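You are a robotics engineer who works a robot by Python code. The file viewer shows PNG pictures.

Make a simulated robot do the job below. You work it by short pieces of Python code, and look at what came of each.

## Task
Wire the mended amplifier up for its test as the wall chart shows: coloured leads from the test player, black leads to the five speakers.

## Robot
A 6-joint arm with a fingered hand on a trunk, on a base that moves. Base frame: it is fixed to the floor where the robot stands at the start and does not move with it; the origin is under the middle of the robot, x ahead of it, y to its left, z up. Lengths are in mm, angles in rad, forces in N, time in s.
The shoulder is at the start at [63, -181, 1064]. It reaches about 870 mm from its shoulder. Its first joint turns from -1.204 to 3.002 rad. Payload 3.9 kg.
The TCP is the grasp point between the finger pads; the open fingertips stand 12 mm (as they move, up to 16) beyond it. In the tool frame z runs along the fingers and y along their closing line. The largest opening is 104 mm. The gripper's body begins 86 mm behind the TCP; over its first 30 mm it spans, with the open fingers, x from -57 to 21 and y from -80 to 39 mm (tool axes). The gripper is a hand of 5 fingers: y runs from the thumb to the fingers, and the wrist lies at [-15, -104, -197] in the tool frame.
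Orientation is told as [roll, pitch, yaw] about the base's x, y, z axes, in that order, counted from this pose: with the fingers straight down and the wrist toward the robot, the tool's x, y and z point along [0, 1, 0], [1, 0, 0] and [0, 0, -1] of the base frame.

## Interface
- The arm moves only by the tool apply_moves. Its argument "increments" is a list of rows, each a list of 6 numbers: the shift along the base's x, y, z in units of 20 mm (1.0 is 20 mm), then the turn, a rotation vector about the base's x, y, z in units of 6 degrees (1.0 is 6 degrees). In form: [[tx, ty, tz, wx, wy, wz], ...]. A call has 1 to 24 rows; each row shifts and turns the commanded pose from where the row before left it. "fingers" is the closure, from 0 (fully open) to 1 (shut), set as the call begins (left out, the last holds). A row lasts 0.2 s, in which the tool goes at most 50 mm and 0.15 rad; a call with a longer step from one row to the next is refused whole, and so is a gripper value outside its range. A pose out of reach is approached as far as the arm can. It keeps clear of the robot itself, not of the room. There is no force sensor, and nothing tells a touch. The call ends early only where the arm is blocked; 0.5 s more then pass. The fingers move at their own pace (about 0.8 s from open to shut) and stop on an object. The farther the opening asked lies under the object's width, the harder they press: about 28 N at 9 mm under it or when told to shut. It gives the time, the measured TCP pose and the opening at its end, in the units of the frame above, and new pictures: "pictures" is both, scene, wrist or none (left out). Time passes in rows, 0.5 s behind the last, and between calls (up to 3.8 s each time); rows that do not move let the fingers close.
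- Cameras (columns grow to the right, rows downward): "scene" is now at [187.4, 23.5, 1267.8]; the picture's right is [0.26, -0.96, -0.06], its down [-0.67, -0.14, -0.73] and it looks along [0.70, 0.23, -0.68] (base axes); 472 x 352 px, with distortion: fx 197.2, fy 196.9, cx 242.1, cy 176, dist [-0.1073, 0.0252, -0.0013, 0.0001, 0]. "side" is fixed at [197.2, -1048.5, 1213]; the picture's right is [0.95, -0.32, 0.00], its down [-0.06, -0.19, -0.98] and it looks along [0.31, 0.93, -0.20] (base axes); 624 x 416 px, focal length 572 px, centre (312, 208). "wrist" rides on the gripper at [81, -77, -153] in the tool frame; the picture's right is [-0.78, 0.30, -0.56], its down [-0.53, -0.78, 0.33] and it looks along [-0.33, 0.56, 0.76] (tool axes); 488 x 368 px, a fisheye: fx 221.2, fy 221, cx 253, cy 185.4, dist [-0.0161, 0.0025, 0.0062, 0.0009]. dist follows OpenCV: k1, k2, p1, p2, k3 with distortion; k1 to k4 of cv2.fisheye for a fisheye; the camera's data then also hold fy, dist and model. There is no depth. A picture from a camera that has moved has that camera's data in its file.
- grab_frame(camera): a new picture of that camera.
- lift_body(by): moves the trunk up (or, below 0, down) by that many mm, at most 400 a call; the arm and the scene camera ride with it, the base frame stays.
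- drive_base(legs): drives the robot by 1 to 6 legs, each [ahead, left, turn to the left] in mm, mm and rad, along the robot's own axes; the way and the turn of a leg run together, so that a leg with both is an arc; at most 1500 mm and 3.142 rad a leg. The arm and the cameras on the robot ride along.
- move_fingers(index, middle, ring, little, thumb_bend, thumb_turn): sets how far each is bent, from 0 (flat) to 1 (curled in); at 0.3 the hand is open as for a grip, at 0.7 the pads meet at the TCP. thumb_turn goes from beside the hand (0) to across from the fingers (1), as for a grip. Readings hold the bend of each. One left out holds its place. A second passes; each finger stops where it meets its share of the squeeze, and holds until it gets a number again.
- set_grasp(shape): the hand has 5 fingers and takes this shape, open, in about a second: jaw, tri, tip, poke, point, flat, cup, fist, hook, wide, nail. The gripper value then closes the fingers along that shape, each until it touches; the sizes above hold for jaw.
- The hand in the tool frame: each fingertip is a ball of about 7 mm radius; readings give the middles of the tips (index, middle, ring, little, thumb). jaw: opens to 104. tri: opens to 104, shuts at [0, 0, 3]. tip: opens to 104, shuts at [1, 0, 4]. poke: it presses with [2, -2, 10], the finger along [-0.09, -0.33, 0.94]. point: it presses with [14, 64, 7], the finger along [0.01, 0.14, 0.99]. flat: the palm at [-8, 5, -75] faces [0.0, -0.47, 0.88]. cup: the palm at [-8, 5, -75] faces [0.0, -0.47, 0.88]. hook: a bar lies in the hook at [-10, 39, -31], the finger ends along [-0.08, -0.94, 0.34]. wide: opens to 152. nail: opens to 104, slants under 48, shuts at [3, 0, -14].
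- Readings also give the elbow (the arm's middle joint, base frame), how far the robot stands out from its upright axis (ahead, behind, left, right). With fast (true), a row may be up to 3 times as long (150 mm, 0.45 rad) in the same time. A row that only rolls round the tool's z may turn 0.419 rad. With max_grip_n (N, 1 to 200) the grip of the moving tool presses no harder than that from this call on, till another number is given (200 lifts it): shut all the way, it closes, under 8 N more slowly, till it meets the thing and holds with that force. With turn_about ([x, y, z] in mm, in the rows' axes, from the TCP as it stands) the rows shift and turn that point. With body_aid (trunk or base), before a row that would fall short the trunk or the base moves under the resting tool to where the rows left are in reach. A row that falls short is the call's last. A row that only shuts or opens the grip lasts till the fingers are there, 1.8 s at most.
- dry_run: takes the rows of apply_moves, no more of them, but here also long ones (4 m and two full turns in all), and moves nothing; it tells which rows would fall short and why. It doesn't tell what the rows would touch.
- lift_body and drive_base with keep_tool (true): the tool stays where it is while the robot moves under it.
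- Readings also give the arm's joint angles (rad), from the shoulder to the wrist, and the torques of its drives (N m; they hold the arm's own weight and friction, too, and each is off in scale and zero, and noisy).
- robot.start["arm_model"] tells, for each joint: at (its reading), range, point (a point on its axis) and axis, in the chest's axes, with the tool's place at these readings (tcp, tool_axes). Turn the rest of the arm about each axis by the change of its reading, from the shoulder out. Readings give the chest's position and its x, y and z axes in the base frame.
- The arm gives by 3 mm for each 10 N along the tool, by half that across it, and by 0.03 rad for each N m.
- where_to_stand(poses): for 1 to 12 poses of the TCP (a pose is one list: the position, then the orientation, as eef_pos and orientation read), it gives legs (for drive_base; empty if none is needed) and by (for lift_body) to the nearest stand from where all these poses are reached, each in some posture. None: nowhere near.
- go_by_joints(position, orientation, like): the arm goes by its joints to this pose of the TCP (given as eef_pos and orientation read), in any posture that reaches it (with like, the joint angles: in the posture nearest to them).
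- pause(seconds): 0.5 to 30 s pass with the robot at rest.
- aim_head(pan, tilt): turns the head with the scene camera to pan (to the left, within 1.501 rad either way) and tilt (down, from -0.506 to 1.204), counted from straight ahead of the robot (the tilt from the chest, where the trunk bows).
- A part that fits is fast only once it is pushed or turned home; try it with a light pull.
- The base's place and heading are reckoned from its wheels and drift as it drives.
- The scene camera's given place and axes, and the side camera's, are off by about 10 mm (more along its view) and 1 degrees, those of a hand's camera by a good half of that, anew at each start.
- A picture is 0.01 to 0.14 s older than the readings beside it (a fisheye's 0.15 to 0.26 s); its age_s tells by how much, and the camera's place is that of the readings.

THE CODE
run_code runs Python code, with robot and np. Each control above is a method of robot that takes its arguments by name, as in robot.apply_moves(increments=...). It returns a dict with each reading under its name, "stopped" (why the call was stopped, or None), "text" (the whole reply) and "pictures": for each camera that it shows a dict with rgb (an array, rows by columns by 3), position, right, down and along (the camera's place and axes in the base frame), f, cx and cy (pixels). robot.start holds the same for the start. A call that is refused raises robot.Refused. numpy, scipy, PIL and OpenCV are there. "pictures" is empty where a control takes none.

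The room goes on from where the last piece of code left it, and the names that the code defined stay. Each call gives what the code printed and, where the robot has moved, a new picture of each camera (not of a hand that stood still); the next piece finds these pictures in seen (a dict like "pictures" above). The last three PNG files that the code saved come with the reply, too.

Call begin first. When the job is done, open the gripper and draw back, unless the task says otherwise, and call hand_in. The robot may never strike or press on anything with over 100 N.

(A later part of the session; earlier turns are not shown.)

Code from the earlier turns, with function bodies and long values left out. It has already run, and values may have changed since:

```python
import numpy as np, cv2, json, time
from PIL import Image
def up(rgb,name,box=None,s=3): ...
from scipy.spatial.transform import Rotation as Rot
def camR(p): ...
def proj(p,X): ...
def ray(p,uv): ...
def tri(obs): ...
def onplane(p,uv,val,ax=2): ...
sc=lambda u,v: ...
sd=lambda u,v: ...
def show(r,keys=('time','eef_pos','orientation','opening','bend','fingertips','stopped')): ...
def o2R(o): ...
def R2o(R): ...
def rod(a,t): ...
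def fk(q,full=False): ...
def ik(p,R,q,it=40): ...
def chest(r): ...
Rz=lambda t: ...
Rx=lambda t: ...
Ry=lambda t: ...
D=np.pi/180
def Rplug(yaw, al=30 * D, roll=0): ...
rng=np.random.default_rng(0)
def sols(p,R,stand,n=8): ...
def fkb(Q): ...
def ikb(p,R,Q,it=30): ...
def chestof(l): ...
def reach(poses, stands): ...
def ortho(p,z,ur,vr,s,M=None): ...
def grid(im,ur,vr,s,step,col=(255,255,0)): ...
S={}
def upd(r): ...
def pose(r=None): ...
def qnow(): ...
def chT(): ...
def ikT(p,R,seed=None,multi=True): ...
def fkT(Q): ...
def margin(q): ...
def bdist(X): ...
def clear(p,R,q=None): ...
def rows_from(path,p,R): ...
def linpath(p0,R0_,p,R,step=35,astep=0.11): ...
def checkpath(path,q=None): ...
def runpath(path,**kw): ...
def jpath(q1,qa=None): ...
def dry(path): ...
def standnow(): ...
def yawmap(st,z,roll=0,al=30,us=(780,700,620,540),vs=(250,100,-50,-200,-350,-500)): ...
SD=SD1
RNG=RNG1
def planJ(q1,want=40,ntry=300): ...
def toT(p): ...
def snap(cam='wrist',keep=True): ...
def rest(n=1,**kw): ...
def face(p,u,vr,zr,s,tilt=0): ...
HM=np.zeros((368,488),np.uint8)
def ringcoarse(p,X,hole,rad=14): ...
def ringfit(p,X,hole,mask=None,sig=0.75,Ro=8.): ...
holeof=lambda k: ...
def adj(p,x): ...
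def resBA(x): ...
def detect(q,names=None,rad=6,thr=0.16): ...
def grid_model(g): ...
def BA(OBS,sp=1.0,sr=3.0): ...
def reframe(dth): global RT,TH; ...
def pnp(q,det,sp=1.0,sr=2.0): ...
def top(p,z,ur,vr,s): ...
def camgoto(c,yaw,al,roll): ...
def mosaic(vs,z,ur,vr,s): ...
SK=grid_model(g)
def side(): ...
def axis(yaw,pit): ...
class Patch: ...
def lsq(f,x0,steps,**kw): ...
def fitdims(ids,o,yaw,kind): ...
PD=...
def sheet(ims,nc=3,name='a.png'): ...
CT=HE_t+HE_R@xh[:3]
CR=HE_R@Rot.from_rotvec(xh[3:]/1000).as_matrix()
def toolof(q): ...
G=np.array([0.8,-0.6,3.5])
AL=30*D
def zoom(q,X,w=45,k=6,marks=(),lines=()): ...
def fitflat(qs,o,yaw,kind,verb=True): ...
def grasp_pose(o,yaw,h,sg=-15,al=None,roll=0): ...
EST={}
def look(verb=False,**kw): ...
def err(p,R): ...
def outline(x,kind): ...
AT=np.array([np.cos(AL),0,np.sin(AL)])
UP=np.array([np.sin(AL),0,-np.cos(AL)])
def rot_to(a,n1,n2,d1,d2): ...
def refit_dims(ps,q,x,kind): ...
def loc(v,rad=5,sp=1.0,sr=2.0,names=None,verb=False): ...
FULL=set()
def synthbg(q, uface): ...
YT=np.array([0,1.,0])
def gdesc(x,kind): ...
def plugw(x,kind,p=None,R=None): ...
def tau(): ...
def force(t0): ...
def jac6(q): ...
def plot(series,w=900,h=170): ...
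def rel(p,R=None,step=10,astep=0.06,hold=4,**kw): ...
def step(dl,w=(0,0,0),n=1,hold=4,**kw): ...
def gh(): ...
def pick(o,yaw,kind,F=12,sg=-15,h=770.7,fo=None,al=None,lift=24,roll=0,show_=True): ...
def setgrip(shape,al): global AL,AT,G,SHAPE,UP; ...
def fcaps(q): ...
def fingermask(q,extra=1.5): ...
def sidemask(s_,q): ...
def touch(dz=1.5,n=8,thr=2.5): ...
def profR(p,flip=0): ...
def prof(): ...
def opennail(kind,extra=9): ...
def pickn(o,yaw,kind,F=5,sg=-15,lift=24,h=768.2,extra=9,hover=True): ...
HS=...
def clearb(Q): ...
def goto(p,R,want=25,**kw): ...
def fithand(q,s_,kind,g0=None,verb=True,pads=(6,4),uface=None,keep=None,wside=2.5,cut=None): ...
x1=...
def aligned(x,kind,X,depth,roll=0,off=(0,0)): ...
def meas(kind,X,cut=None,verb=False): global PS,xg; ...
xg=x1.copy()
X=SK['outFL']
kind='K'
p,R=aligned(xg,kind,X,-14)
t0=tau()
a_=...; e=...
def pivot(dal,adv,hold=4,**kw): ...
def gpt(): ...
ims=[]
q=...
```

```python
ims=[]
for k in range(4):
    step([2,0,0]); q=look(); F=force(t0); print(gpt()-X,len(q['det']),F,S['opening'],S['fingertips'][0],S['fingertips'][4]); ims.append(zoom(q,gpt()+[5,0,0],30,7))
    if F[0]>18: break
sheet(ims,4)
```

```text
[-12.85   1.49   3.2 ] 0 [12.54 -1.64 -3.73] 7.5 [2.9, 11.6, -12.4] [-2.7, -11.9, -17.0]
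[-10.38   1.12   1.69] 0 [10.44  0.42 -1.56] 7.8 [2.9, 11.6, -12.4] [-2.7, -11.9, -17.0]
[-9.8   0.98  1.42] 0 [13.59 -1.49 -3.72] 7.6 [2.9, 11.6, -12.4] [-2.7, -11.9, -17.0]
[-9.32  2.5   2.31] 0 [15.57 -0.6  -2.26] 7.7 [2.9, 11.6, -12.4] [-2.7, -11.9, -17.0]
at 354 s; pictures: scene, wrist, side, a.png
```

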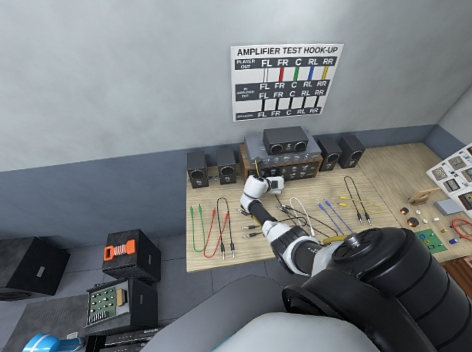

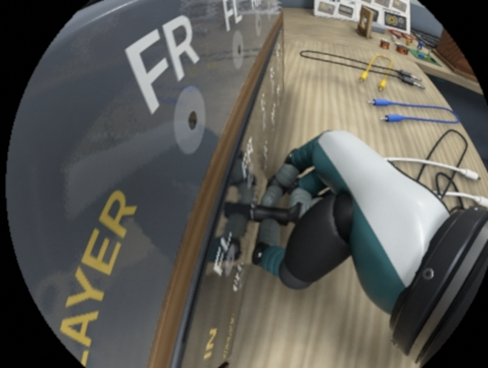

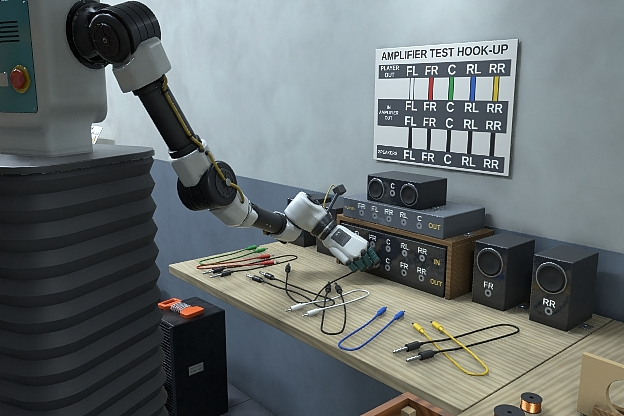

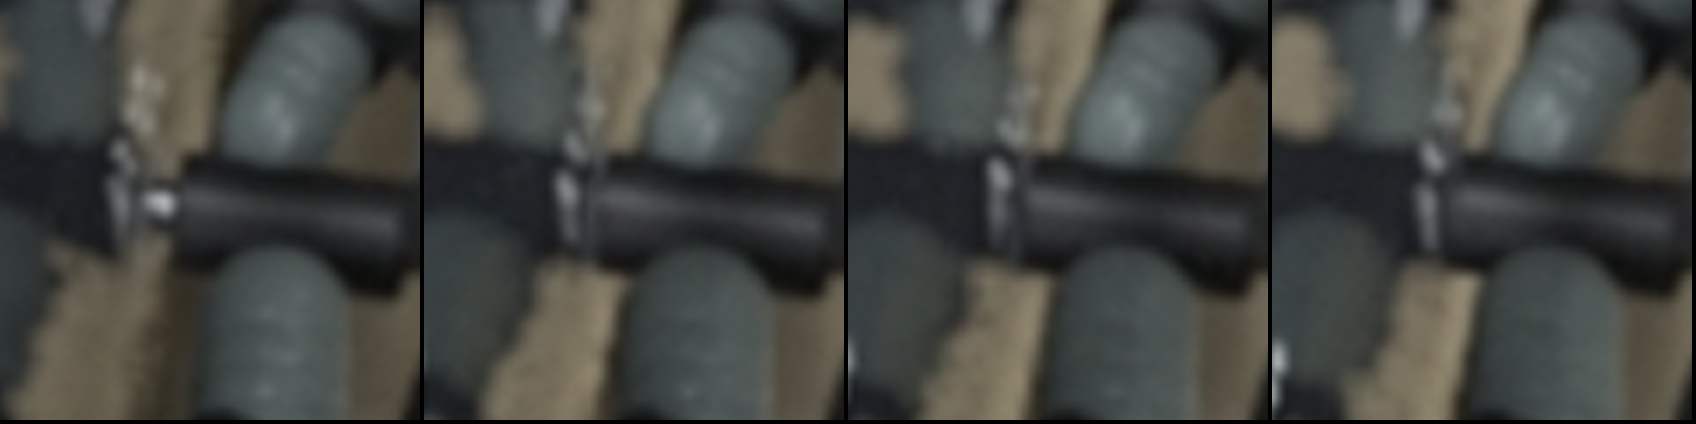

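```python
step([-9,0,0],n=3); q=look(); print(gpt()-X,force(t0)); ims=[zoom(q,gpt()+[5,0,0],30,6)]
step([-4,0,0],n=2); q=look(); print(gpt()-X,force(t0)); ims.append(zoom(q,gpt()+[5,0,0],30,6))
step([2,0,0],hold=1); rest(4,fingers=0.78,max_grip_n=200); step([-6,0,18],n=3,hold=1); step([-40,0,15],n=2)
FULL.add('outFL'); q=look(True)
x,ps=fitflat([q],X,0,'K') if 0 else (None,None)
ims.append(zoom(q,X-[10,0,0],30,6,lines=outline(np.r_[X,0,0],'K'))); ims.append(zoom(side(),X,20,9)); sheet(ims,4)
```

```text
[-10.19   1.95   2.57] [ 0.26  2.75 -0.21]
[-11.75   1.72   3.26] [-3.27  2.61 -0.66]
loc 234 14 [-1.35 -0.14 -0.97 -2.8   2.73 -2.57] 0.11
at 361 s; pictures: scene, wrist, side, a.png
```

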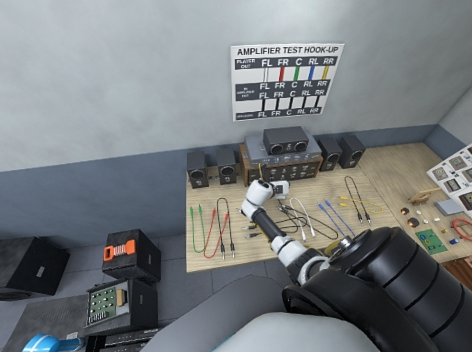

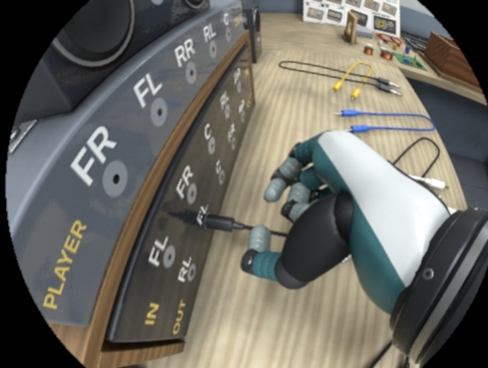

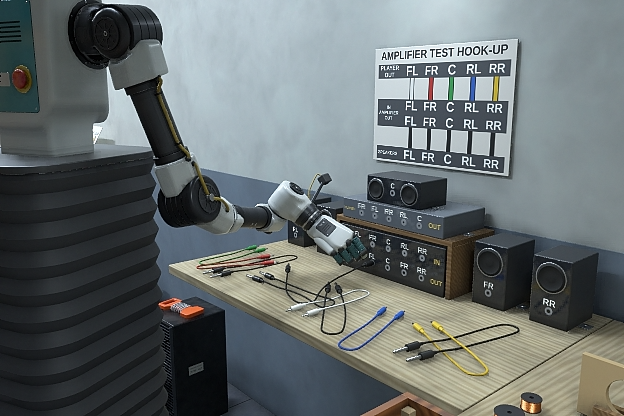

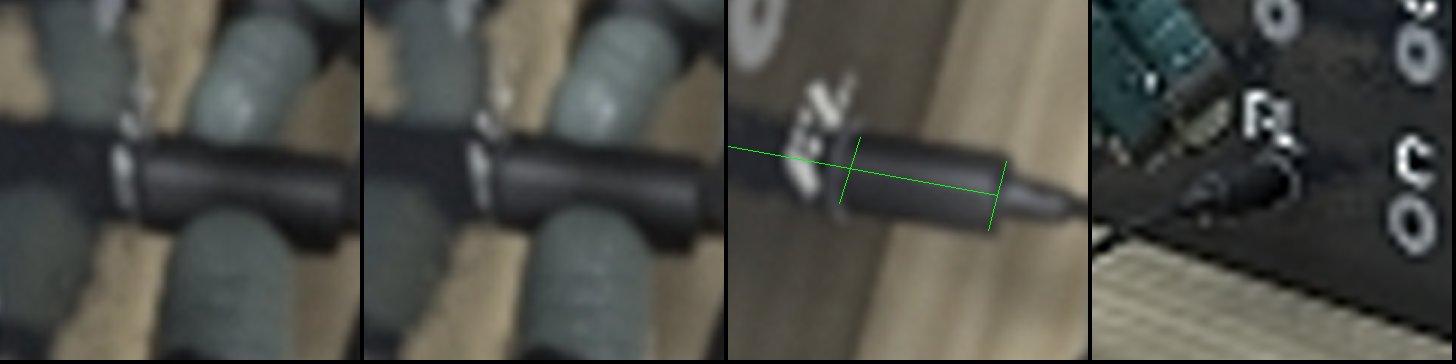

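```python
def camgoto(c,yaw,al,roll):
    R=Rplug(yaw*D,al*D,roll*D); p=np.array(c,float)-R@CT; q=ikT(p,R)
    if q is None or margin(q)<0.04 or clear(p,R,q)[0]<10 or p[2]<800: print('skip',c,p,q); return None
    r=goto(p,R)
    if r is None or r['stopped']: return None
    rest(4); return look()
def survey(cs,ur=(440,830),vr=(-630,310),s=0.55,name='a.png',z=766):
    global SURV
    SURV=[v for v in (camgoto(*c) for c in cs) if v is not None]
    Image.fromarray(grid(mosaic(SURV,z,ur,vr,s),ur,vr,s,50,(255,0,255))).save(name)
step([0,0,30],n=2,hold=0)
survey([([620,-200,1000],60,-5,10),([600,-40,1000],70,-5,10)],vr=(-420,260),s=0.5)
```

```text
skip [620, -200, 1000] [ 620.09 -303.29  851.07] None
at 367 s; pictures: scene, wrist, side, a.png
```

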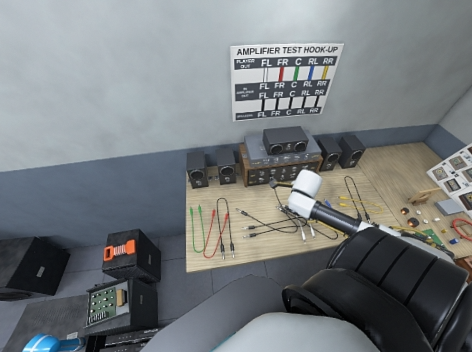

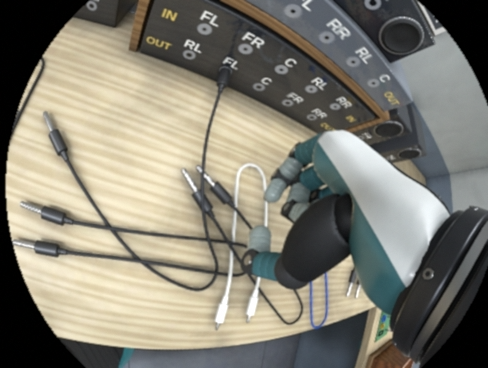

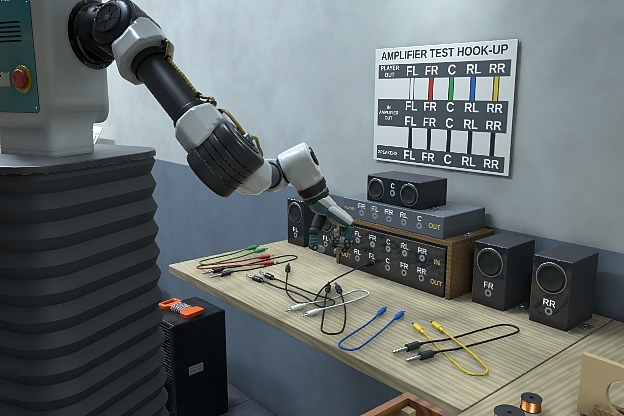

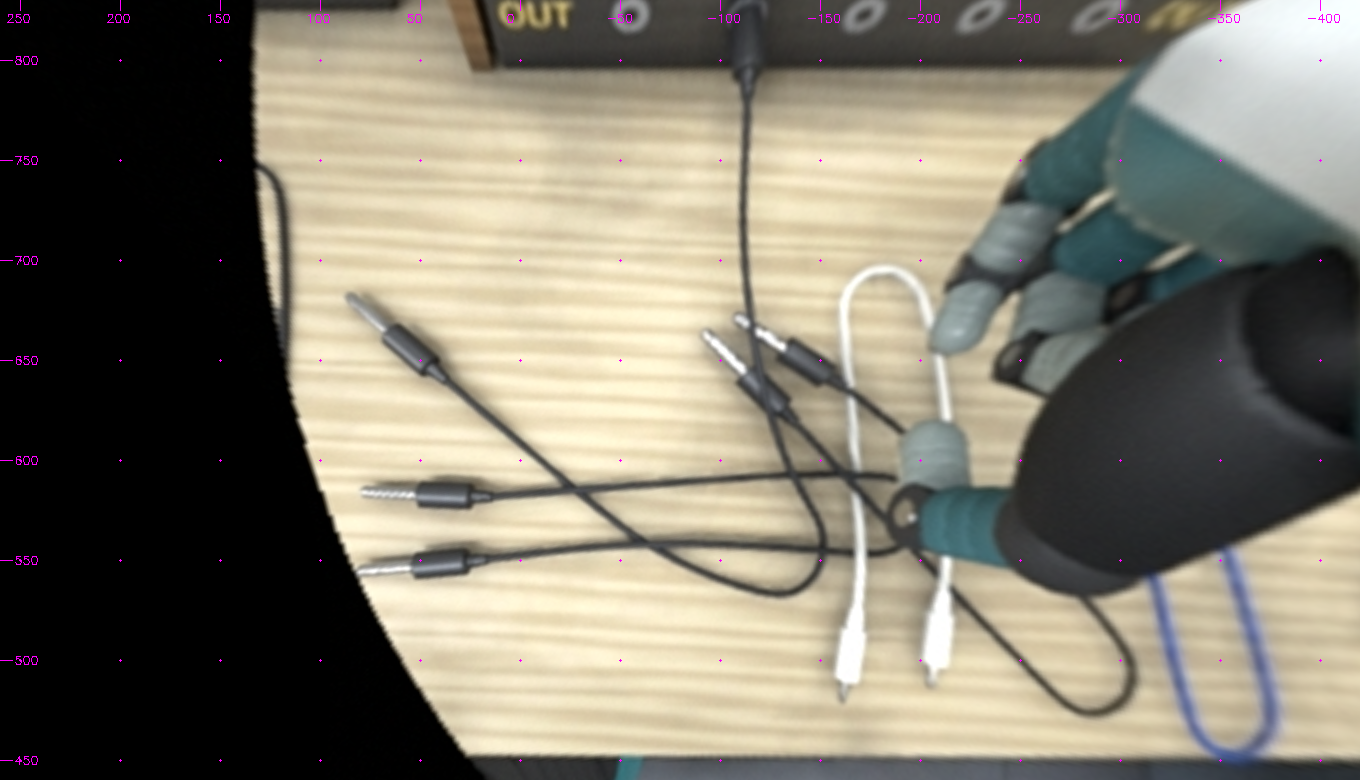

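```python
def detect(q,names=None,rad=6,thr=0.16,graz=0.17):
    out=[]
    for k in (names or SK):
        X=SK[k]; c=proj(q,X)[0]
        if not(5<c[0]<483 and 5<c[1]<363) or HM[int(c[1]),int(c[0])]: continue
        d=X-q['position']
        if d[0]/np.linalg.norm(d)<graz: continue
        if k in('sFL','sRL','sFR','sRR'):
            Y=q['position']+d*(796-q['position'][0])/d[0]
            if -355<Y[1]<40: continue
        if rad>0:
            X,s_=ringcoarse(q,X,holeof(k),rad)
            if s_<0.45: continue
        f=ringfit(q,X,holeof(k))
        if f and f[1]<thr: out.append((k,f[0],f[1],f[3]))
    return out
def setpose(q,p,R):
    q=dict(q); q['position']=p+R@CT; q['right'],q['down'],q['along']=(R@CR).T; return q
BIAS=[np.zeros(3),np.zeros(3)]
def look(verb=False,dr=False,**kw):
    v=snap(); names=[k for k in SK if k not in FULL]
    if dr:
        q0_=setpose(v,EST['p'],EST['R']); det=[d for d in detect(q0_,names,0) if np.linalg.norm(proj(q0_,SK[d[0]])[0]-d[1])<2.5*max(1,150/np.linalg.norm(SK[d[0]]-q0_['position']))]
        q,x,e=pnp(q0_,det,0.4,0.8); q=dict(q); q['det']=det; q['dx']=x
        if verb: print('dr',len(det),x,round(e,2))
    else: q=loc(v,verb=verb,**kw)
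    EST['p'],EST['R']=toolof(q); EST['q']=q; return q
def meas(kind,X,cut=None,verb=False,dr=False):
    global xg,PS
    q=look(dr=dr); xg,PS=fithand(q,None,kind,xg,uface=X[0],keep=xg,pads=(5,),verb=verb,cut=cut); t_,a_=plugw(xg,kind); return t_-X,a_,q
def stereo(kind,p,yaw=-24,roll=0):
    global xg,PS
    R=Rplug(yaw*D,AL,roll*D); r=goto(np.array(p)-R@G,R,want=15)
    if r is None: return None
    rest(4); q=look(); s_=side(); x0,_=fithand(q,None,kind,xg,keep=xg,verb=False); xg,PS=fithand(q,s_,kind,x0,pads=(5,4)); fithand(q,None,kind,xg,pads=(4,))
    return [PS[0].pic(3),PS[1].pic(9)]
def canins(name,roll,kind='K'):
    X=SK[name]; out=[]
    for du,al in ((-80,28),(-42,26),(-12,38)):
        R=Rplug(0,al*D,roll*D); p=X+[du,0,2]-R@G; q=ikT(p,R); out.append(None if q is None else (round(margin(q),2),clear(p,R,q)))
    return out
for n in ('sFL','sRL','sFR','sRR','outRL','outRR'):
    for ro in (0,20): print(n,ro,canins(n,ro))
xg=pickn([664,65],48*D,'K',sg=-17)
```

```text
sFL 0 [(0.29, (28.7, 16)), (0.33, (24.2, 15)), None]
sFL 20 [(0.36, (21.1, 11)), (0.39, (21.0, 15)), (0.35, (2.7, 16))]
sRL 0 [None, None, None]
sRL 20 [(0.16, (21.1, 11)), None, None]
sFR 0 [(0.36, (28.7, 16)), None, None]
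sFR 20 [None, None, None]
sRR 0 [None, None, None]
sRR 20 [None, None, None]
outRL 0 [(0.54, (28.7, 16)), (0.56, (27.9, 0)), (0.43, (2.1, 16))]
outRL 20 [(0.66, (21.1, 11)), (0.68, (22.3, 11)), (0.54, (2.1, 16))]
outRR 0 [(0.66, (28.7, 16)), (0.76, (13.6, 0)), (0.48, (2.1, 16))]
outRR 20 [(0.71, (21.1, 11)), (0.88, (19.6, 0)), (0.69, (2.1, 16))]
flat [663.29  63.54 765.95] [50.17 -0.02] rms 1.02
flat [663.27  63.48 765.96] [50.19  0.07] rms 0.98
at [-0.74 -0.03  0.55 -0.11  0.14 -0.13] 768.8 -2.2
at [-0.07  0.02  0.32 -0.05 -0.38 -0.08] 768.5 -3.5
shut 9.0 [3.3, 11.4, -14.3] [2.8, -14.1, -15.4] 768.1 [ 0.16  0.07 -2.63]
hand s=-17.4 y=1.2 up=-2.2 yaw=-2.2 pitch=0.0 tip [47.  -0.6 -2.2] rms 1.04
lifted 9.6 [2.9, 11.8, -13.3] [2.8, -14.1, -15.4]
hand s=-17.1 y=0.8 up=-2.2 yaw=-0.6 pitch=0.0 tip [46.7  0.3 -2.2] rms 1.16
at 380 s; pictures: scene, wrist, side, a.png
```

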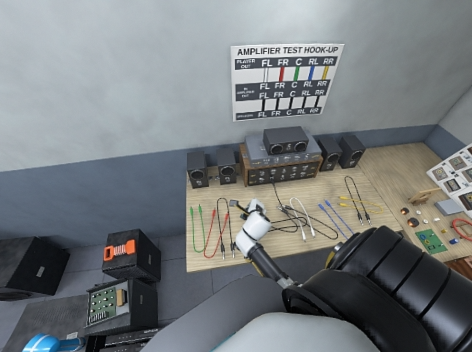

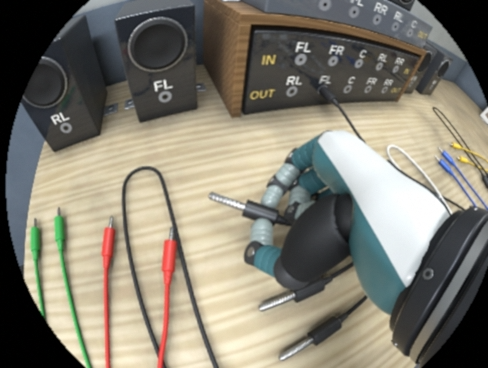

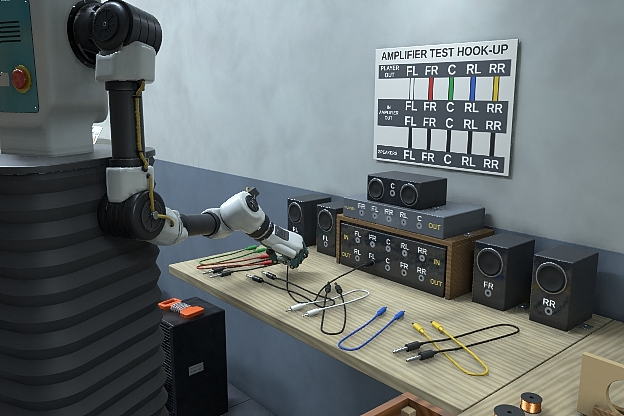

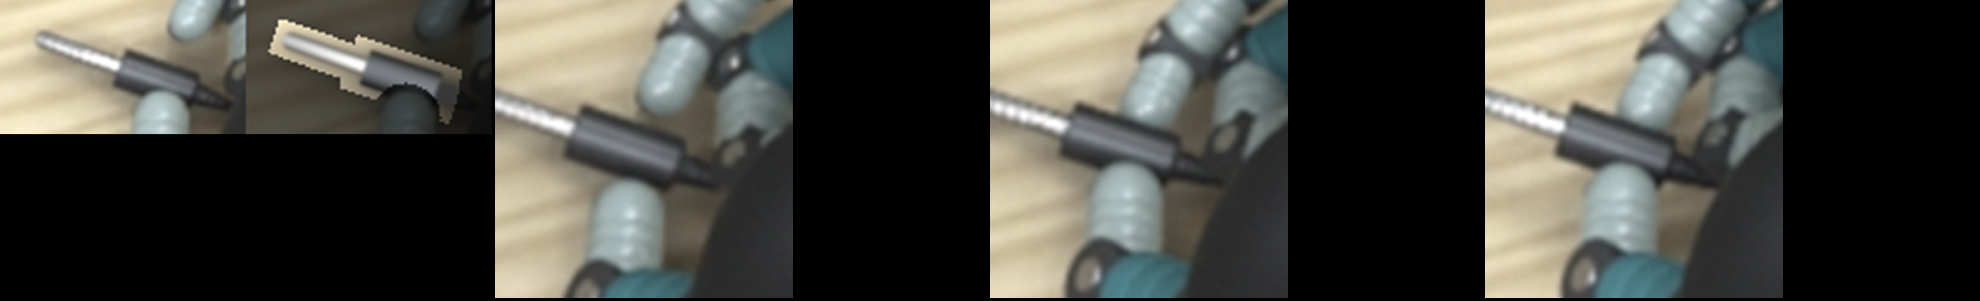

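```python
def approach(name,kind,roll=0,stand=30,enter=6):
    global X,t0,IMS
    X=SK[name]; p,R=aligned(xg,kind,X,-stand,roll*D)
    if goto(p,R,want=15) is None: return False
    rest(4); e,a_,q=meas(kind,X,verb=True); print(e,a_,len(q['det']),name in [d[0] for d in q['det']])
    if PS[0].use.sum()<200 or S['opening']<2: print('lost?'); return False
    p,R=aligned(xg,kind,X,-stand+6,roll*D); rel(p,R); e,a_,q=meas(kind,X); print(e,a_,len(q['det']),name in [d[0] for d in q['det']]); IMS=[zoom(q,X+[-20,0,0],50,3,[X+e,X])]
    for dep in (-10,-3):
        step([dep-e[0],-e[1],-e[2]],n=2); e,a_,q=meas(kind,X,dr=True); print(e,a_,len(q['det']),q['dx'][:3])
    if np.hypot(e[1],e[2])>0.5: step([0,-e[1],-e[2]])
    IMS.append(zoom(q,X,30,5,[X+e,X])); t0=tau()
    return feed(kind,enter)
def feed(kind,enter=6):
    u0=pose()[0][0]; g0=gpt()[0]
    while True:
        step([2,0,0]); q=snap(); F=force(t0); dep=plugw(xg,kind)[0][0]-X[0]; print('  feed cmd %.1f  read %.1f'%(dep,dep+(pose()[0][0]-u0)-(gpt()[0]-g0)),F)
        if dep>1: IMS.append(zoom(setpose(q,EST['p'],EST['R']),X,30,5,[X]))
        if F[0]>4: sheet(IMS,6); return False
        if dep>enter-1: sheet(IMS,6); return True
ims=stereo('K',[690,-20,792]); sheet(ims,2,'b.png')
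ok=approach('sFL','K',roll=10); print(ok)
```

```text
hand s=-17.2 y=0.9 up=-3.1 yaw=-1.0 pitch=3.4 tip [46.9  0.1 -0.4] rms 1.14
hand s=-17.2 y=0.9 up=-3.1 yaw=-1.0 pitch=3.3 tip [46.9  0.1 -0.4] rms 1.12
hand s=-17.2 y=0.9 up=-3.1 yaw=-1.0 pitch=3.4 tip [46.9  0.  -0.4] rms 1.06
[-125.77  -49.19   -0.8 ] [0.85 0.52 0.06] 11 True
[-125.83  -49.2    -0.76] [0.85 0.52 0.06] 11 True
Traceback (most recent call last):
  File "code59", line 22, in <module>
    ok=approach('sFL','K',roll=10); print(ok)
  File "code59", line 10, in approach
    step([dep-e[0],-e[1],-e[2]],n=2); e,a_,q=meas(kind,X,dr=True); print(e,a_,len(q['det']),q['dx'][:3])
    ~~~~^^^^^^^^^^^^^^^^^^^^^^^^^^^^
  File "code41", line 10, in step
    r=upd(robot.apply_moves(increments=[list(np.r_[RT@np.array(dl,float)/20,RT@np.array(w,float)/(6*D)]/n)]*n+Z*hold,**kw))
          ~~~~~~~~~~~~~~~~~^^^^^^^^^^^^^^^^^^^^^^^^^^^^^^^^^^^^^^^^^^^^^^^^^^^^^^^^^^^^^^^^^^^^^^^^^^^^^^^^^^^^^^^^^^^^^^^
Refused: row 1 steps farther than a row can; nothing moved
at 383 s; pictures: scene, wrist, side, b.png
```

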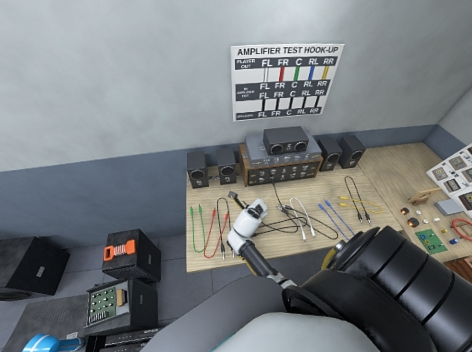

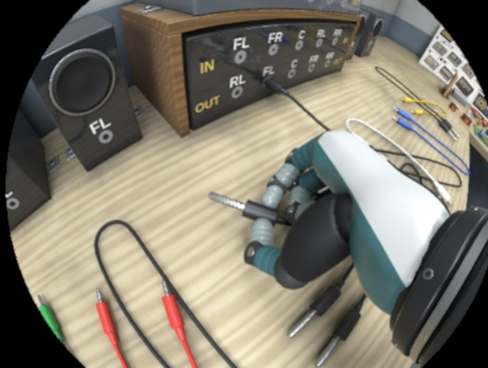

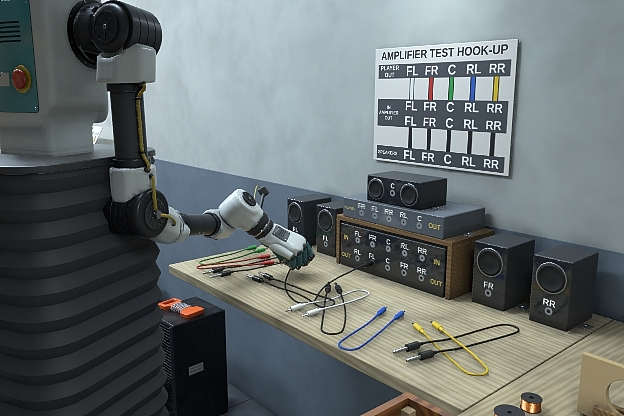

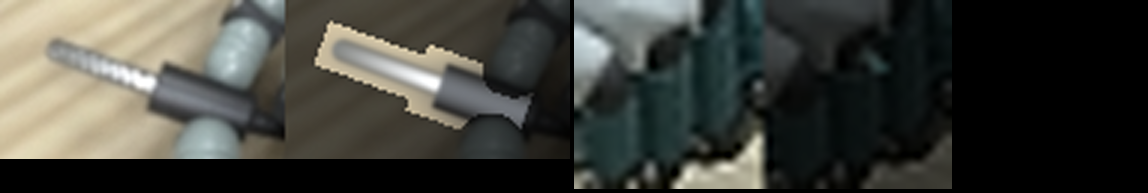

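```python
print(S['text']); print([k for k in S])
p,R=aligned(xg,'K',SK['sFL'],-30,10*D); p0,Rs=pose(); print(dry(linpath(p0,Rs,p,R)))
R=Rplug(-24*D,AL); print(dry(linpath(p0,Rs,np.array([690,-20,792])-R@G,R)))
```

```text
time: 383.4
eef_pos: [601.4, 290.5, 776.9]
orientation: [0.492, -0.008, -0.645]
opening: 9.6
shape: nail
bend: [0.74, 0.97, 0.99, 1.0, 0.5, 1.0]
fingertips: [[2.9, 11.8, -13.3], [-7.9, -3.1, -54.2], [-24.6, -5.6, -62.3], [-37.2, -6.5, -66.4], [2.8, -14.1, -15.4]]
joint angles: [-0.117, 0.012, 0.0, 1.504, -0.744, -0.984, 1.948]
joint torques: [6.73, 1.19, -0.1, 7.32, -1.34, 0.18, -0.1]
elbow: [214.9, 78.9, 989.1]
out of reach, approached as far as the arm can: row 1 (row 1: the arm would meet the robot's body; short by 10.0 mm and 0.052 rad)
joints allow a turn about the tool's z of: [0.0, -1.047]
trunk travel left (down, up): [-423.0, 35.0]
robot x, y, heading: [82.5, 203.4, 0.835]
stands out: [424.0, 322.0, 293.0, 384.0]
chest position: [61.1, 177.9, 1320.6]
chest axes: [[0.6719, 0.7407, -0.0039], [-0.7407, 0.6719, 0.0022], [0.0042, 0.0014, 1.0]]
head pan, tilt: [-0.599, 0.85]
['stopped', 'text', 'time', 'eef_pos', 'orientation', 'opening', 'shape', 'bend', 'fingertips', 'joint angles', 'joint torques', 'elbow', 'trunk travel left (down, up)', 'robot x, y, heading', 'stands out', 'chest position', 'chest axes', 'head pan, tilt', "joints allow a turn about the tool's z of", 'out of reach, approached as far as the arm can']
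would fall short: row 1, 2, 3, 4, 5, 6 (row 1: the arm would meet the robot's body; short by 19.0 mm and 0.087 rad; another posture of the arm reaches the last pose; with body_aid the robot looks for a place from which the rows are in reach)
fingertips at the last pose, as now bent (base frame): [[657.0, 378.0, 793.0], [629.0, 376.0, 827.0], [611.0, 371.0, 828.0], [598.0, 368.0, 828.0], [647.0, 401.0, 799.0]]
would fall short: row 1, 2, 3, 4, 5, 6, 7, 8, 9 (row 1: the arm would meet the robot's body; short by 6.0 mm and 0.105 rad; another posture of the arm reaches the last pose; with body_aid the robot looks for a place from which the rows are in reach)
fingertips at the last pose, as now bent (base frame): [[643.0, 239.0, 792.0], [615.0, 253.0, 822.0], [597.0, 256.0, 821.0], [584.0, 258.0, 820.0], [644.0, 264.0, 793.0]]
at 383 s; pictures: scene, wrist, side
```

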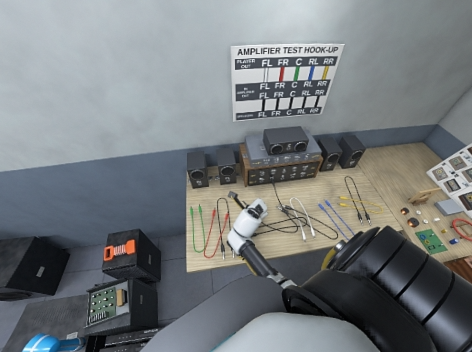

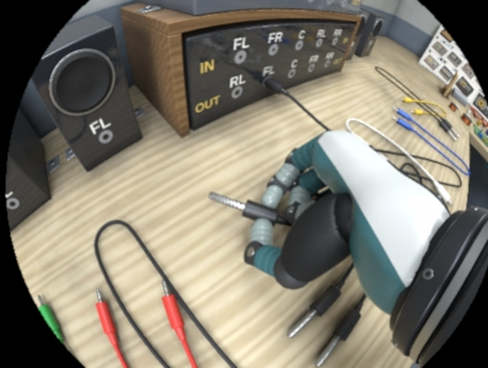

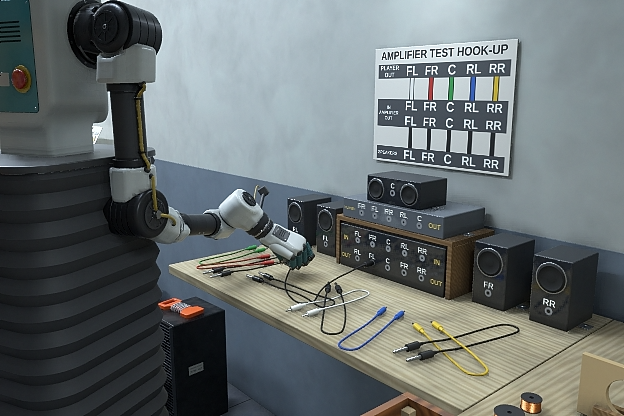

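```python
import re
class Short(Exception): pass
def upd(r):
    if r and r.get('eef_pos') is not None:
        S.clear(); S.update({k:v for k,v in r.items() if k!='pictures'})
        bad=[k for k in r if 'out of reach' in k]
        if bad or r.get('stopped'): raise Short(str(r.get('stopped'))+' '+' '.join(str(r[k]) for k in bad))
    return r
qa=qnow()
for q1_ in (-0.5,-0.2,0.1,0.3,0.45,0.6,0.8):
    qb=qa.copy(); qb[0]=q1_; qb[1]=0.4; qb[2]=min(1.5,1.6-q1_*0.8); qb[4]=-1.2
    qm=qa.copy(); qm[1]=0.3
    Q=[qm,(qm+qb)/2,qb]+[np.r_[q1_,q2_,qb[2:]] for q2_ in np.arange(0.35,-0.41,-0.05)]
    p,R,ps=fkT(np.array(Q)); tx=dry(list(zip(p,R))); m=re.search(r'row (\d+)',tx) if 'short' in tx else None
    print(q1_,None if m is None else round(Q[int(m.group(1))-1][1],2),tx[:150].replace('\n',' ') if m else '')
```

```text
-0.5 0.05 would fall short: row 10, 11, 12, 13, 14, 15, 16, 17, 18, 19 (row 10: the arm would meet the robot's body; short by 3.0 mm and 0.0 rad; no clear postu
-0.2 0.0 would fall short: row 11, 12, 13, 14, 15, 16, 17, 18, 19 (row 11: the arm would meet the robot's body; short by 8.0 mm and 0.017 rad; no clear posture
0.1 -0.1 would fall short: row 13, 14, 15, 16, 17, 18, 19 (row 13: the arm would meet the robot's body; short by 15.0 mm and 0.035 rad; no clear posture reache
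0.3 -0.2 would fall short: row 15, 16, 17, 18, 19 (row 15: the arm would meet the robot's body; short by 22.0 mm and 0.035 rad; another posture of the arm reac
0.45 -0.25 would fall short: row 16, 17, 18, 19 (row 16: the arm would meet the robot's body; short by 29.0 mm and 0.052 rad; another posture of the arm reaches 
0.6 -0.3 would fall short: row 17, 18, 19 (row 17: the arm would meet the robot's body; short by 34.0 mm and 0.052 rad; another posture of the arm reaches the 
0.8 -0.35 would fall short: row 18, 19 (row 18: the arm would meet the robot's body; short by 30.0 mm and 0.052 rad; another posture of the arm reaches the last
at 383 s; pictures: scene, wrist, side
```

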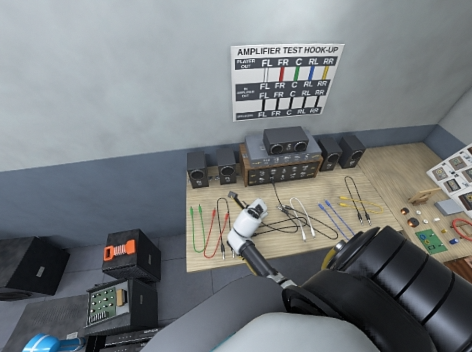

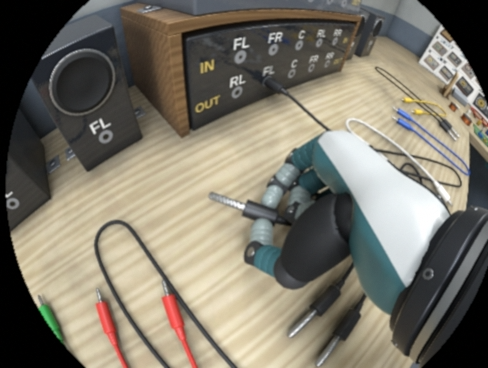

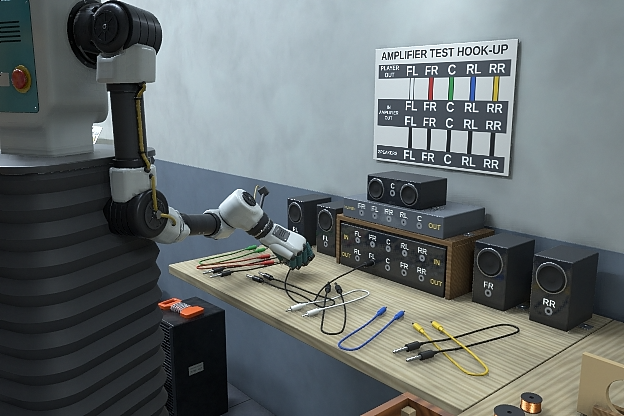

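```python
def q2lim(q1): return np.interp(q1,[-1,-0.5,-0.2,0.1,0.3,0.45,0.6,0.8],[0.15,0.09,0.03,-0.07,-0.16,-0.2,-0.25,-0.3])
def marginb(Q): return np.minimum(np.minimum(Q-RNG[:,0],RNG[:,1]-Q).min(1),Q[:,1]-q2lim(Q[:,0]))
def margin(q): return float(marginb(np.array(q)[None])[0])
def reach(poses,stands):
    pp=[];RR=[]; Pp=np.array([p for p,R in poses],float); PR=np.array([R for p,R in poses]); ML=[]
    for u,v,h,l in stands:
        c,Rc=chestof(l); M=(Rz(h)@Rc); o=Rz(h)@c+[u,v,0]; pp.append((Pp-o)@M); RR.append(M.T@PR); ML.append((M,o))
    pp=np.concatenate(pp);RR=np.concatenate(RR);n=len(pp);m=len(SD)
    Q,ok=ikb(np.repeat(pp,m,0),np.repeat(RR,m,0),np.tile(SD,(n,1))); ps=fkb(Q)[2].reshape(len(stands),-1,6,3)
    W=np.stack([ps[i]@M.T+o for i,(M,o) in enumerate(ML)]).reshape(-1,6,3)
    mg=np.minimum(np.minimum(marginb(Q),Q[:,2]-0.45),-Q[:,4]-0.2); el=W[:,2]; bad=((el[:,2]<860)&(el[:,0]>350))|(W[:,3:,2].min(1)<845)
    mg=np.where(ok&~bad,mg,-1).reshape(n,m); b=mg.argmax(1); i=np.arange(n)*m+b; sh=(len(stands),len(poses))
    return mg.max(1).reshape(sh),Q[i].reshape(sh+(6,)),el[i].reshape(sh+(3,))
def planJ(q1,want=40,ntry=300):
    qa=qnow(); ts=np.linspace(0,1,25)[:,None]; ce=clearb(np.array([qa,q1]))[0]
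    need=np.minimum(want,np.minimum(ce[0]+ts[:,0]*200,ce[1]+(1-ts[:,0])*200)-2); best=None; mneed=min(0.02,margin(qa)-0.01,margin(q1)-0.01)
    for k in range(ntry):
        b=np.zeros(6) if k==0 else rng.normal(0,0.05+0.35*k/ntry,6); Q=qa+(q1-qa)*ts+4*ts*(1-ts)*b
        if marginb(Q).min()<mneed: continue
        c,p=clearb(Q)
        if (c>=need).all():
            cost=np.linalg.norm(np.diff(p,axis=0),axis=1).sum()+100*np.linalg.norm(b)
            if best is None or cost<best[0]: best=(cost,b)
            if k==0: break
    if best is None: return None
    ts=np.linspace(0,1,300)[:,None]; Q=qa+(q1-qa)*ts+4*ts*(1-ts)*best[1]; p,R,_=fkT(Q); out=[];l=0
    for i in range(1,300):
        if i==299 or np.linalg.norm(p[i]-p[l])>30 or Rot.from_matrix(R[i]@R[l].T).magnitude()>0.1 or np.abs(Q[i]-Q[l]).max()>0.14: out.append((p[i],R[i])); l=i
    p0,Rs=pose(); dp=p0-p[0]; dw=Rot.from_matrix(Rs@R[0].T).as_rotvec(); n=len(out)
    return [(a+dp*(1-(i+1)/n),Rot.from_rotvec(dw*(1-(i+1)/n)).as_matrix()@b) for i,(a,b) in enumerate(out)]
def inspos(name,roll,al2=30):
    out=[]
    for du,al in ((-78,27),(-42,27),(-10,al2)):
        R=Rplug(0,al*D,roll*D); out.append((SK[name]+[du,0,2]-R@G,R))
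    return out
def gp(u,v,yaw,z=768):
    R=Rplug(yaw*D,AL); return (np.array([u,v,z])-R@G,R)
def beststand(poses,us=(110,150),vs=(160,),hs=(25,35,45,55),ls=(130,170,210,245),n=6):
    stands=[(u,v,h*D,l) for u in us for v in vs for h in hs for l in ls]; mg=reach(poses,stands)[0]
    for i in np.argsort(-(np.minimum(mg,0.15).sum(1)+mg.min(1)*0.3))[:n]: print(np.array(stands[i])/[1,1,D,1],mg[i])
print(standnow())
for ro in (10,20):
    print(ro); beststand(inspos('sFL',ro)+inspos('sRL',ro)+inspos('outRL',0,38)+[gp(515,122,180),gp(515,160,180),gp(650,60,30,790)],n=4)
print(reach(inspos('sFL',10)+inspos('sFL',20)+[gp(690,-20,-24,792),gp(690,-80,-24,792)],[standnow()])[0])
```

```text
(np.float64(155.34311980271826), np.float64(155.06877548351997), np.float64(0.43404670422506664), 244.0)
10
[110. 160.  45. 170.] [0.36 0.43 0.53 0.3  0.37 0.27 0.38 0.43 0.33 0.7  0.7  0.33]
[110. 160.  45. 130.] [0.23 0.3  0.4  0.28 0.35 0.43 0.29 0.33 0.31 0.57 0.56 0.41]
[150. 160.  45. 170.] [0.3  0.35 0.44 0.21 0.29 0.34 0.32 0.37 0.27 0.57 0.56 0.23]
[150. 160.  45. 210.] [0.34 0.42 0.46 0.21 0.29 0.3  0.36 0.4  0.26 0.71 0.6  0.18]
20
[110. 160.  45. 170.] [0.41 0.47 0.49 0.32 0.4  0.44 0.38 0.43 0.33 0.7  0.7  0.33]
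[110. 160.  45. 130.] [0.28 0.34 0.43 0.3  0.36 0.46 0.29 0.33 0.31 0.57 0.56 0.41]
[150. 160.  45. 170.] [0.36 0.4  0.44 0.24 0.32 0.36 0.32 0.37 0.27 0.57 0.56 0.23]
[110. 160.  45. 210.] [0.44 0.48 0.47 0.31 0.39 0.23 0.41 0.47 0.31 0.73 0.64 0.27]
[[0.1  0.17 0.04 0.12 0.19 0.24 0.17 0.25]]
at 383 s; pictures: none, as the robot has not moved
```

```python
xg=np.r_[xg[:3]+0.8*UP,xg[3],0]
ims=stereo('K',[690,-70,792]); sheet(ims,2,'b.png')
```

```text
hand s=-17.1 y=1.6 up=-3.0 yaw=-1.9 pitch=3.6 tip [46.8  0.1 -0.1] rms 2.94
hand s=-17.1 y=1.6 up=-3.1 yaw=-2.0 pitch=3.9 tip [46.8  0.   0.1] rms 1.21
at 387 s; pictures: scene, wrist, side, b.png
```

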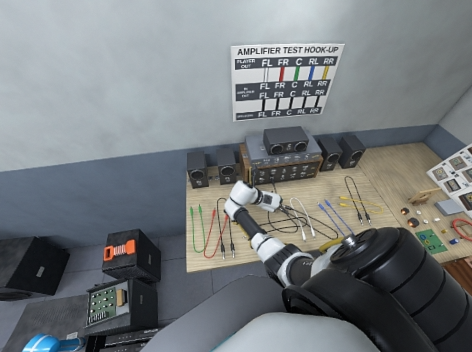

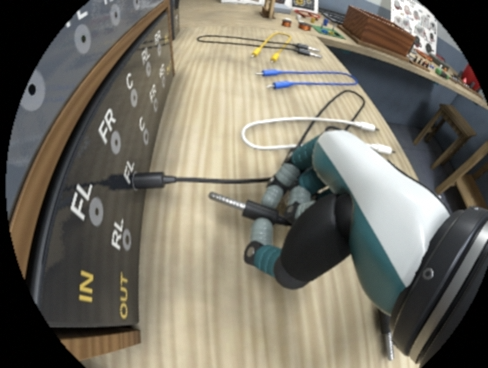

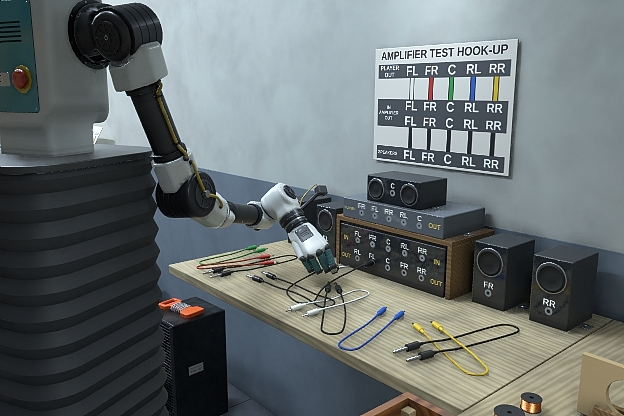

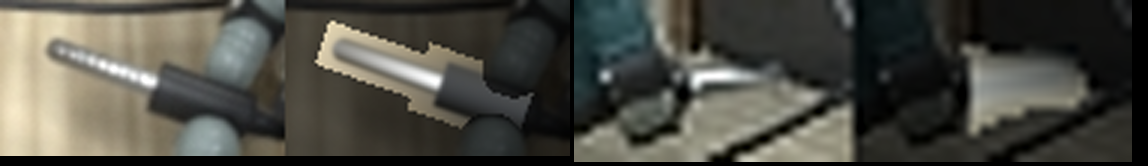

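```python
def setup(x,kind,up,pitch):
    # slide the fit along the line of sight so that it has this height at the grip and this pitch
    d=PD[kind]; a=rot_to(AT,YT,UP,x[3],x[4]); o=x[:3]; s=-(G-o)@a; out=[]
    for P_,h in ((o,up+s*np.tan(pitch*D)),(o+a*d['lp'],up+(s+d['lp'])*np.tan(pitch*D))):
        r=P_-CT; t=(h-(CT-G)@UP)/(r@UP); out.append(CT+r*t)
    a=out[1]-out[0]; return np.r_[out[0],(a@YT)/(a@AT),(a@UP)/(a@AT)]
xg=setup(xg,'K',-2.3,1.5); print(gdesc(xg,'K'))
ok=approach('sFL','K',roll=20); print(ok)
```

```text
s=-17.2 y=1.2 up=-2.3 yaw=-0.8 pitch=1.5 tip [46.9  0.6 -1.1]
hand s=-16.6 y=0.3 up=-2.3 yaw=-1.1 pitch=1.5 tip [46.3 -0.6 -1.2] rms 1.51
[-31.25  -0.97   0.65] [ 1.  0. -0.] 2 True
[-22.89   2.75   0.47] [1.   0.05 0.02] 2 True
[-10.32   0.24  -0.06] [1.   0.05 0.02] 2 [ 0.07  0.38 -0.08]
[-3.16  0.04 -0.3 ] [1.   0.06 0.02] 2 [-0.07  0.06  0.31]
  feed cmd -1.2  read -3.3 [ 0.58 -0.6  -0.32]
  feed cmd 0.8  read -0.2 [ 0.02 -0.03  0.27]
  feed cmd 2.8  read 1.2 [ 0.6  -0.5  -0.16]
  feed cmd 4.8  read 3.0 [ 0.77 -0.57  0.08]
  feed cmd 6.8  read 3.9 [ 0.77 -0.54  0.15]
True
at 399 s; pictures: scene, wrist, side, a.png
```

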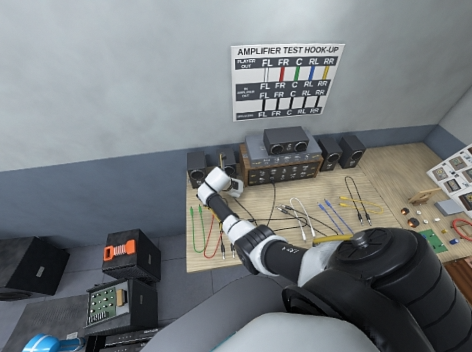

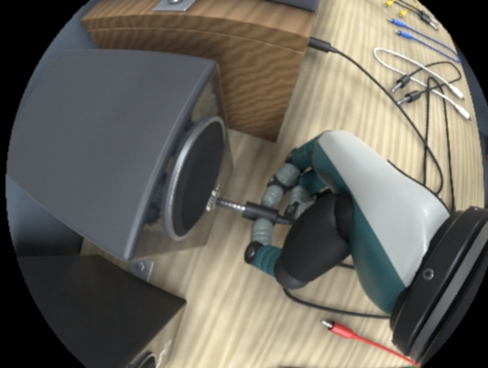

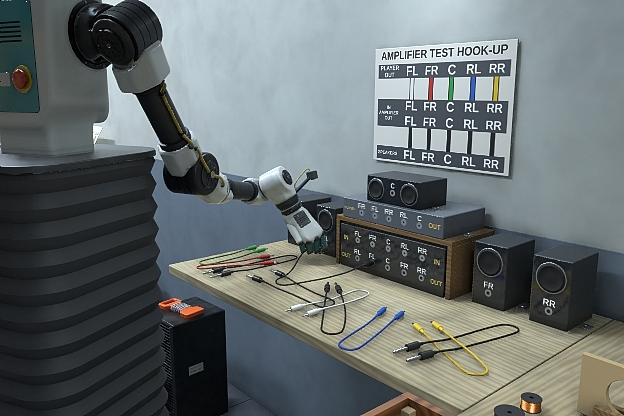

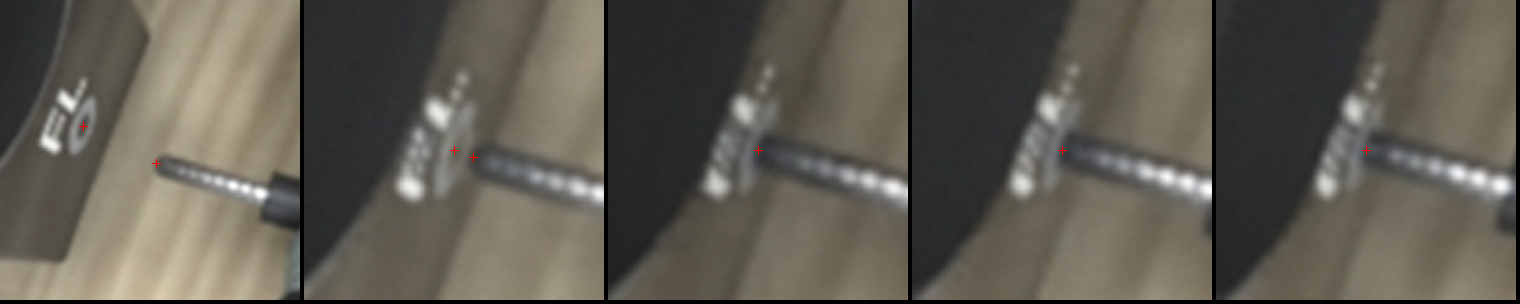

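```python
def push(kind,dal=10,grip=20,over=None,fmax=17,first=10):
    global IMS
    d=PD[kind]; over=over or (16 if kind=='K' else 12)
    a=rot_to(AT,YT,UP,xg[3],xg[4]); ct=xg[:3]+a*((G-xg[:3])@a); L=d['lp']-(G-xg[:3])@a   # contact point in tool, its distance to the tip
    IMS=[]; R0_=EST['R']; c0=EST['p']+R0_@ct; dep0=c0[0]+L-X[0]; yax=np.cross([1,0,0],np.cross(R0_[:,1],[1,0,0])); yax/=np.linalg.norm(yax)
    def to(dep,f,fl,**kw):
        R=rod(yax,dal*D*f)@R0_; c=np.r_[X[0]+dep-L,c0[1:]+(X[1:]-c0[1:])*fl]; rel(c-R@ct,R,step=3,astep=0.03,hold=3,**kw)
        F=force(t0); rd=(pose()[0]+pose()[1]@ct)[0]+L-X[0]; print('  cmd %.1f read %.1f F'%(dep,rd),F.round(1),S['opening']); return F
    deps=list(np.arange(dep0+2,d['lp']+over+0.1,3.)); npv=3 if kind=='K' else 2
    for i,dep in enumerate(deps):
        F=to(dep,min(1,(i+1)/npv),min(1,(i+1)/2),**({'fingers':1.0,'max_grip_n':first} if i==0 else {'fingers':1.0,'max_grip_n':grip} if i==npv else {}))
        if dep>d['lp']+3 or F[0]>fmax: q=look(); IMS.append(zoom(q,X+[-8,0,0],26,6))
        if F[0]>fmax: break
    sheet(IMS[-6:],6); return F
print([ (clear(p,R),ikT(p,R)) for p,R in inspos('sFL',20,33)])
push('K',dal=6)
```

```text
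[((21.7, 11), array([ 0.35, -0.04,  1.08, -0.53, -1.26,  2.37])), ((21.3, 15), array([ 0.48, -0.01,  0.89, -0.51, -1.19,  2.39])), ((0.4, 16), array([ 0.56,  0.  ,  0.69, -0.6 , -1.04,  2.54]))]
  cmd 8.9 read 6.7 F [0.2 0.1 0.7] 8.0
  cmd 11.9 read 9.6 F [1.9 0.4 0.8] 7.8
  cmd 14.9 read 12.3 F [2.9 1.1 1.6] 7.1
  cmd 17.9 read 15.4 F [3.3 0.9 1.2] 6.7
  cmd 20.9 read 17.9 F [6.5 0.4 0.2] 6.7
  cmd 23.9 read 18.7 F [8.  0.7 1. ] 6.7
  cmd 26.9 read 20.3 F [10.2  0.5  1.3] 6.8
  cmd 29.9 read 24.1 F [ 9.6 -0.1  0.9] 6.8
  cmd 32.9 read 28.2 F [ 9.7 -0.1  1. ] 6.8
  cmd 35.9 read 32.4 F [16.3  0.7 -0.1] 7.3
  cmd 38.9 read 36.2 F [22.8  1.8 -1.3] 7.9
at 411 s; pictures: scene, wrist, side, a.png
```

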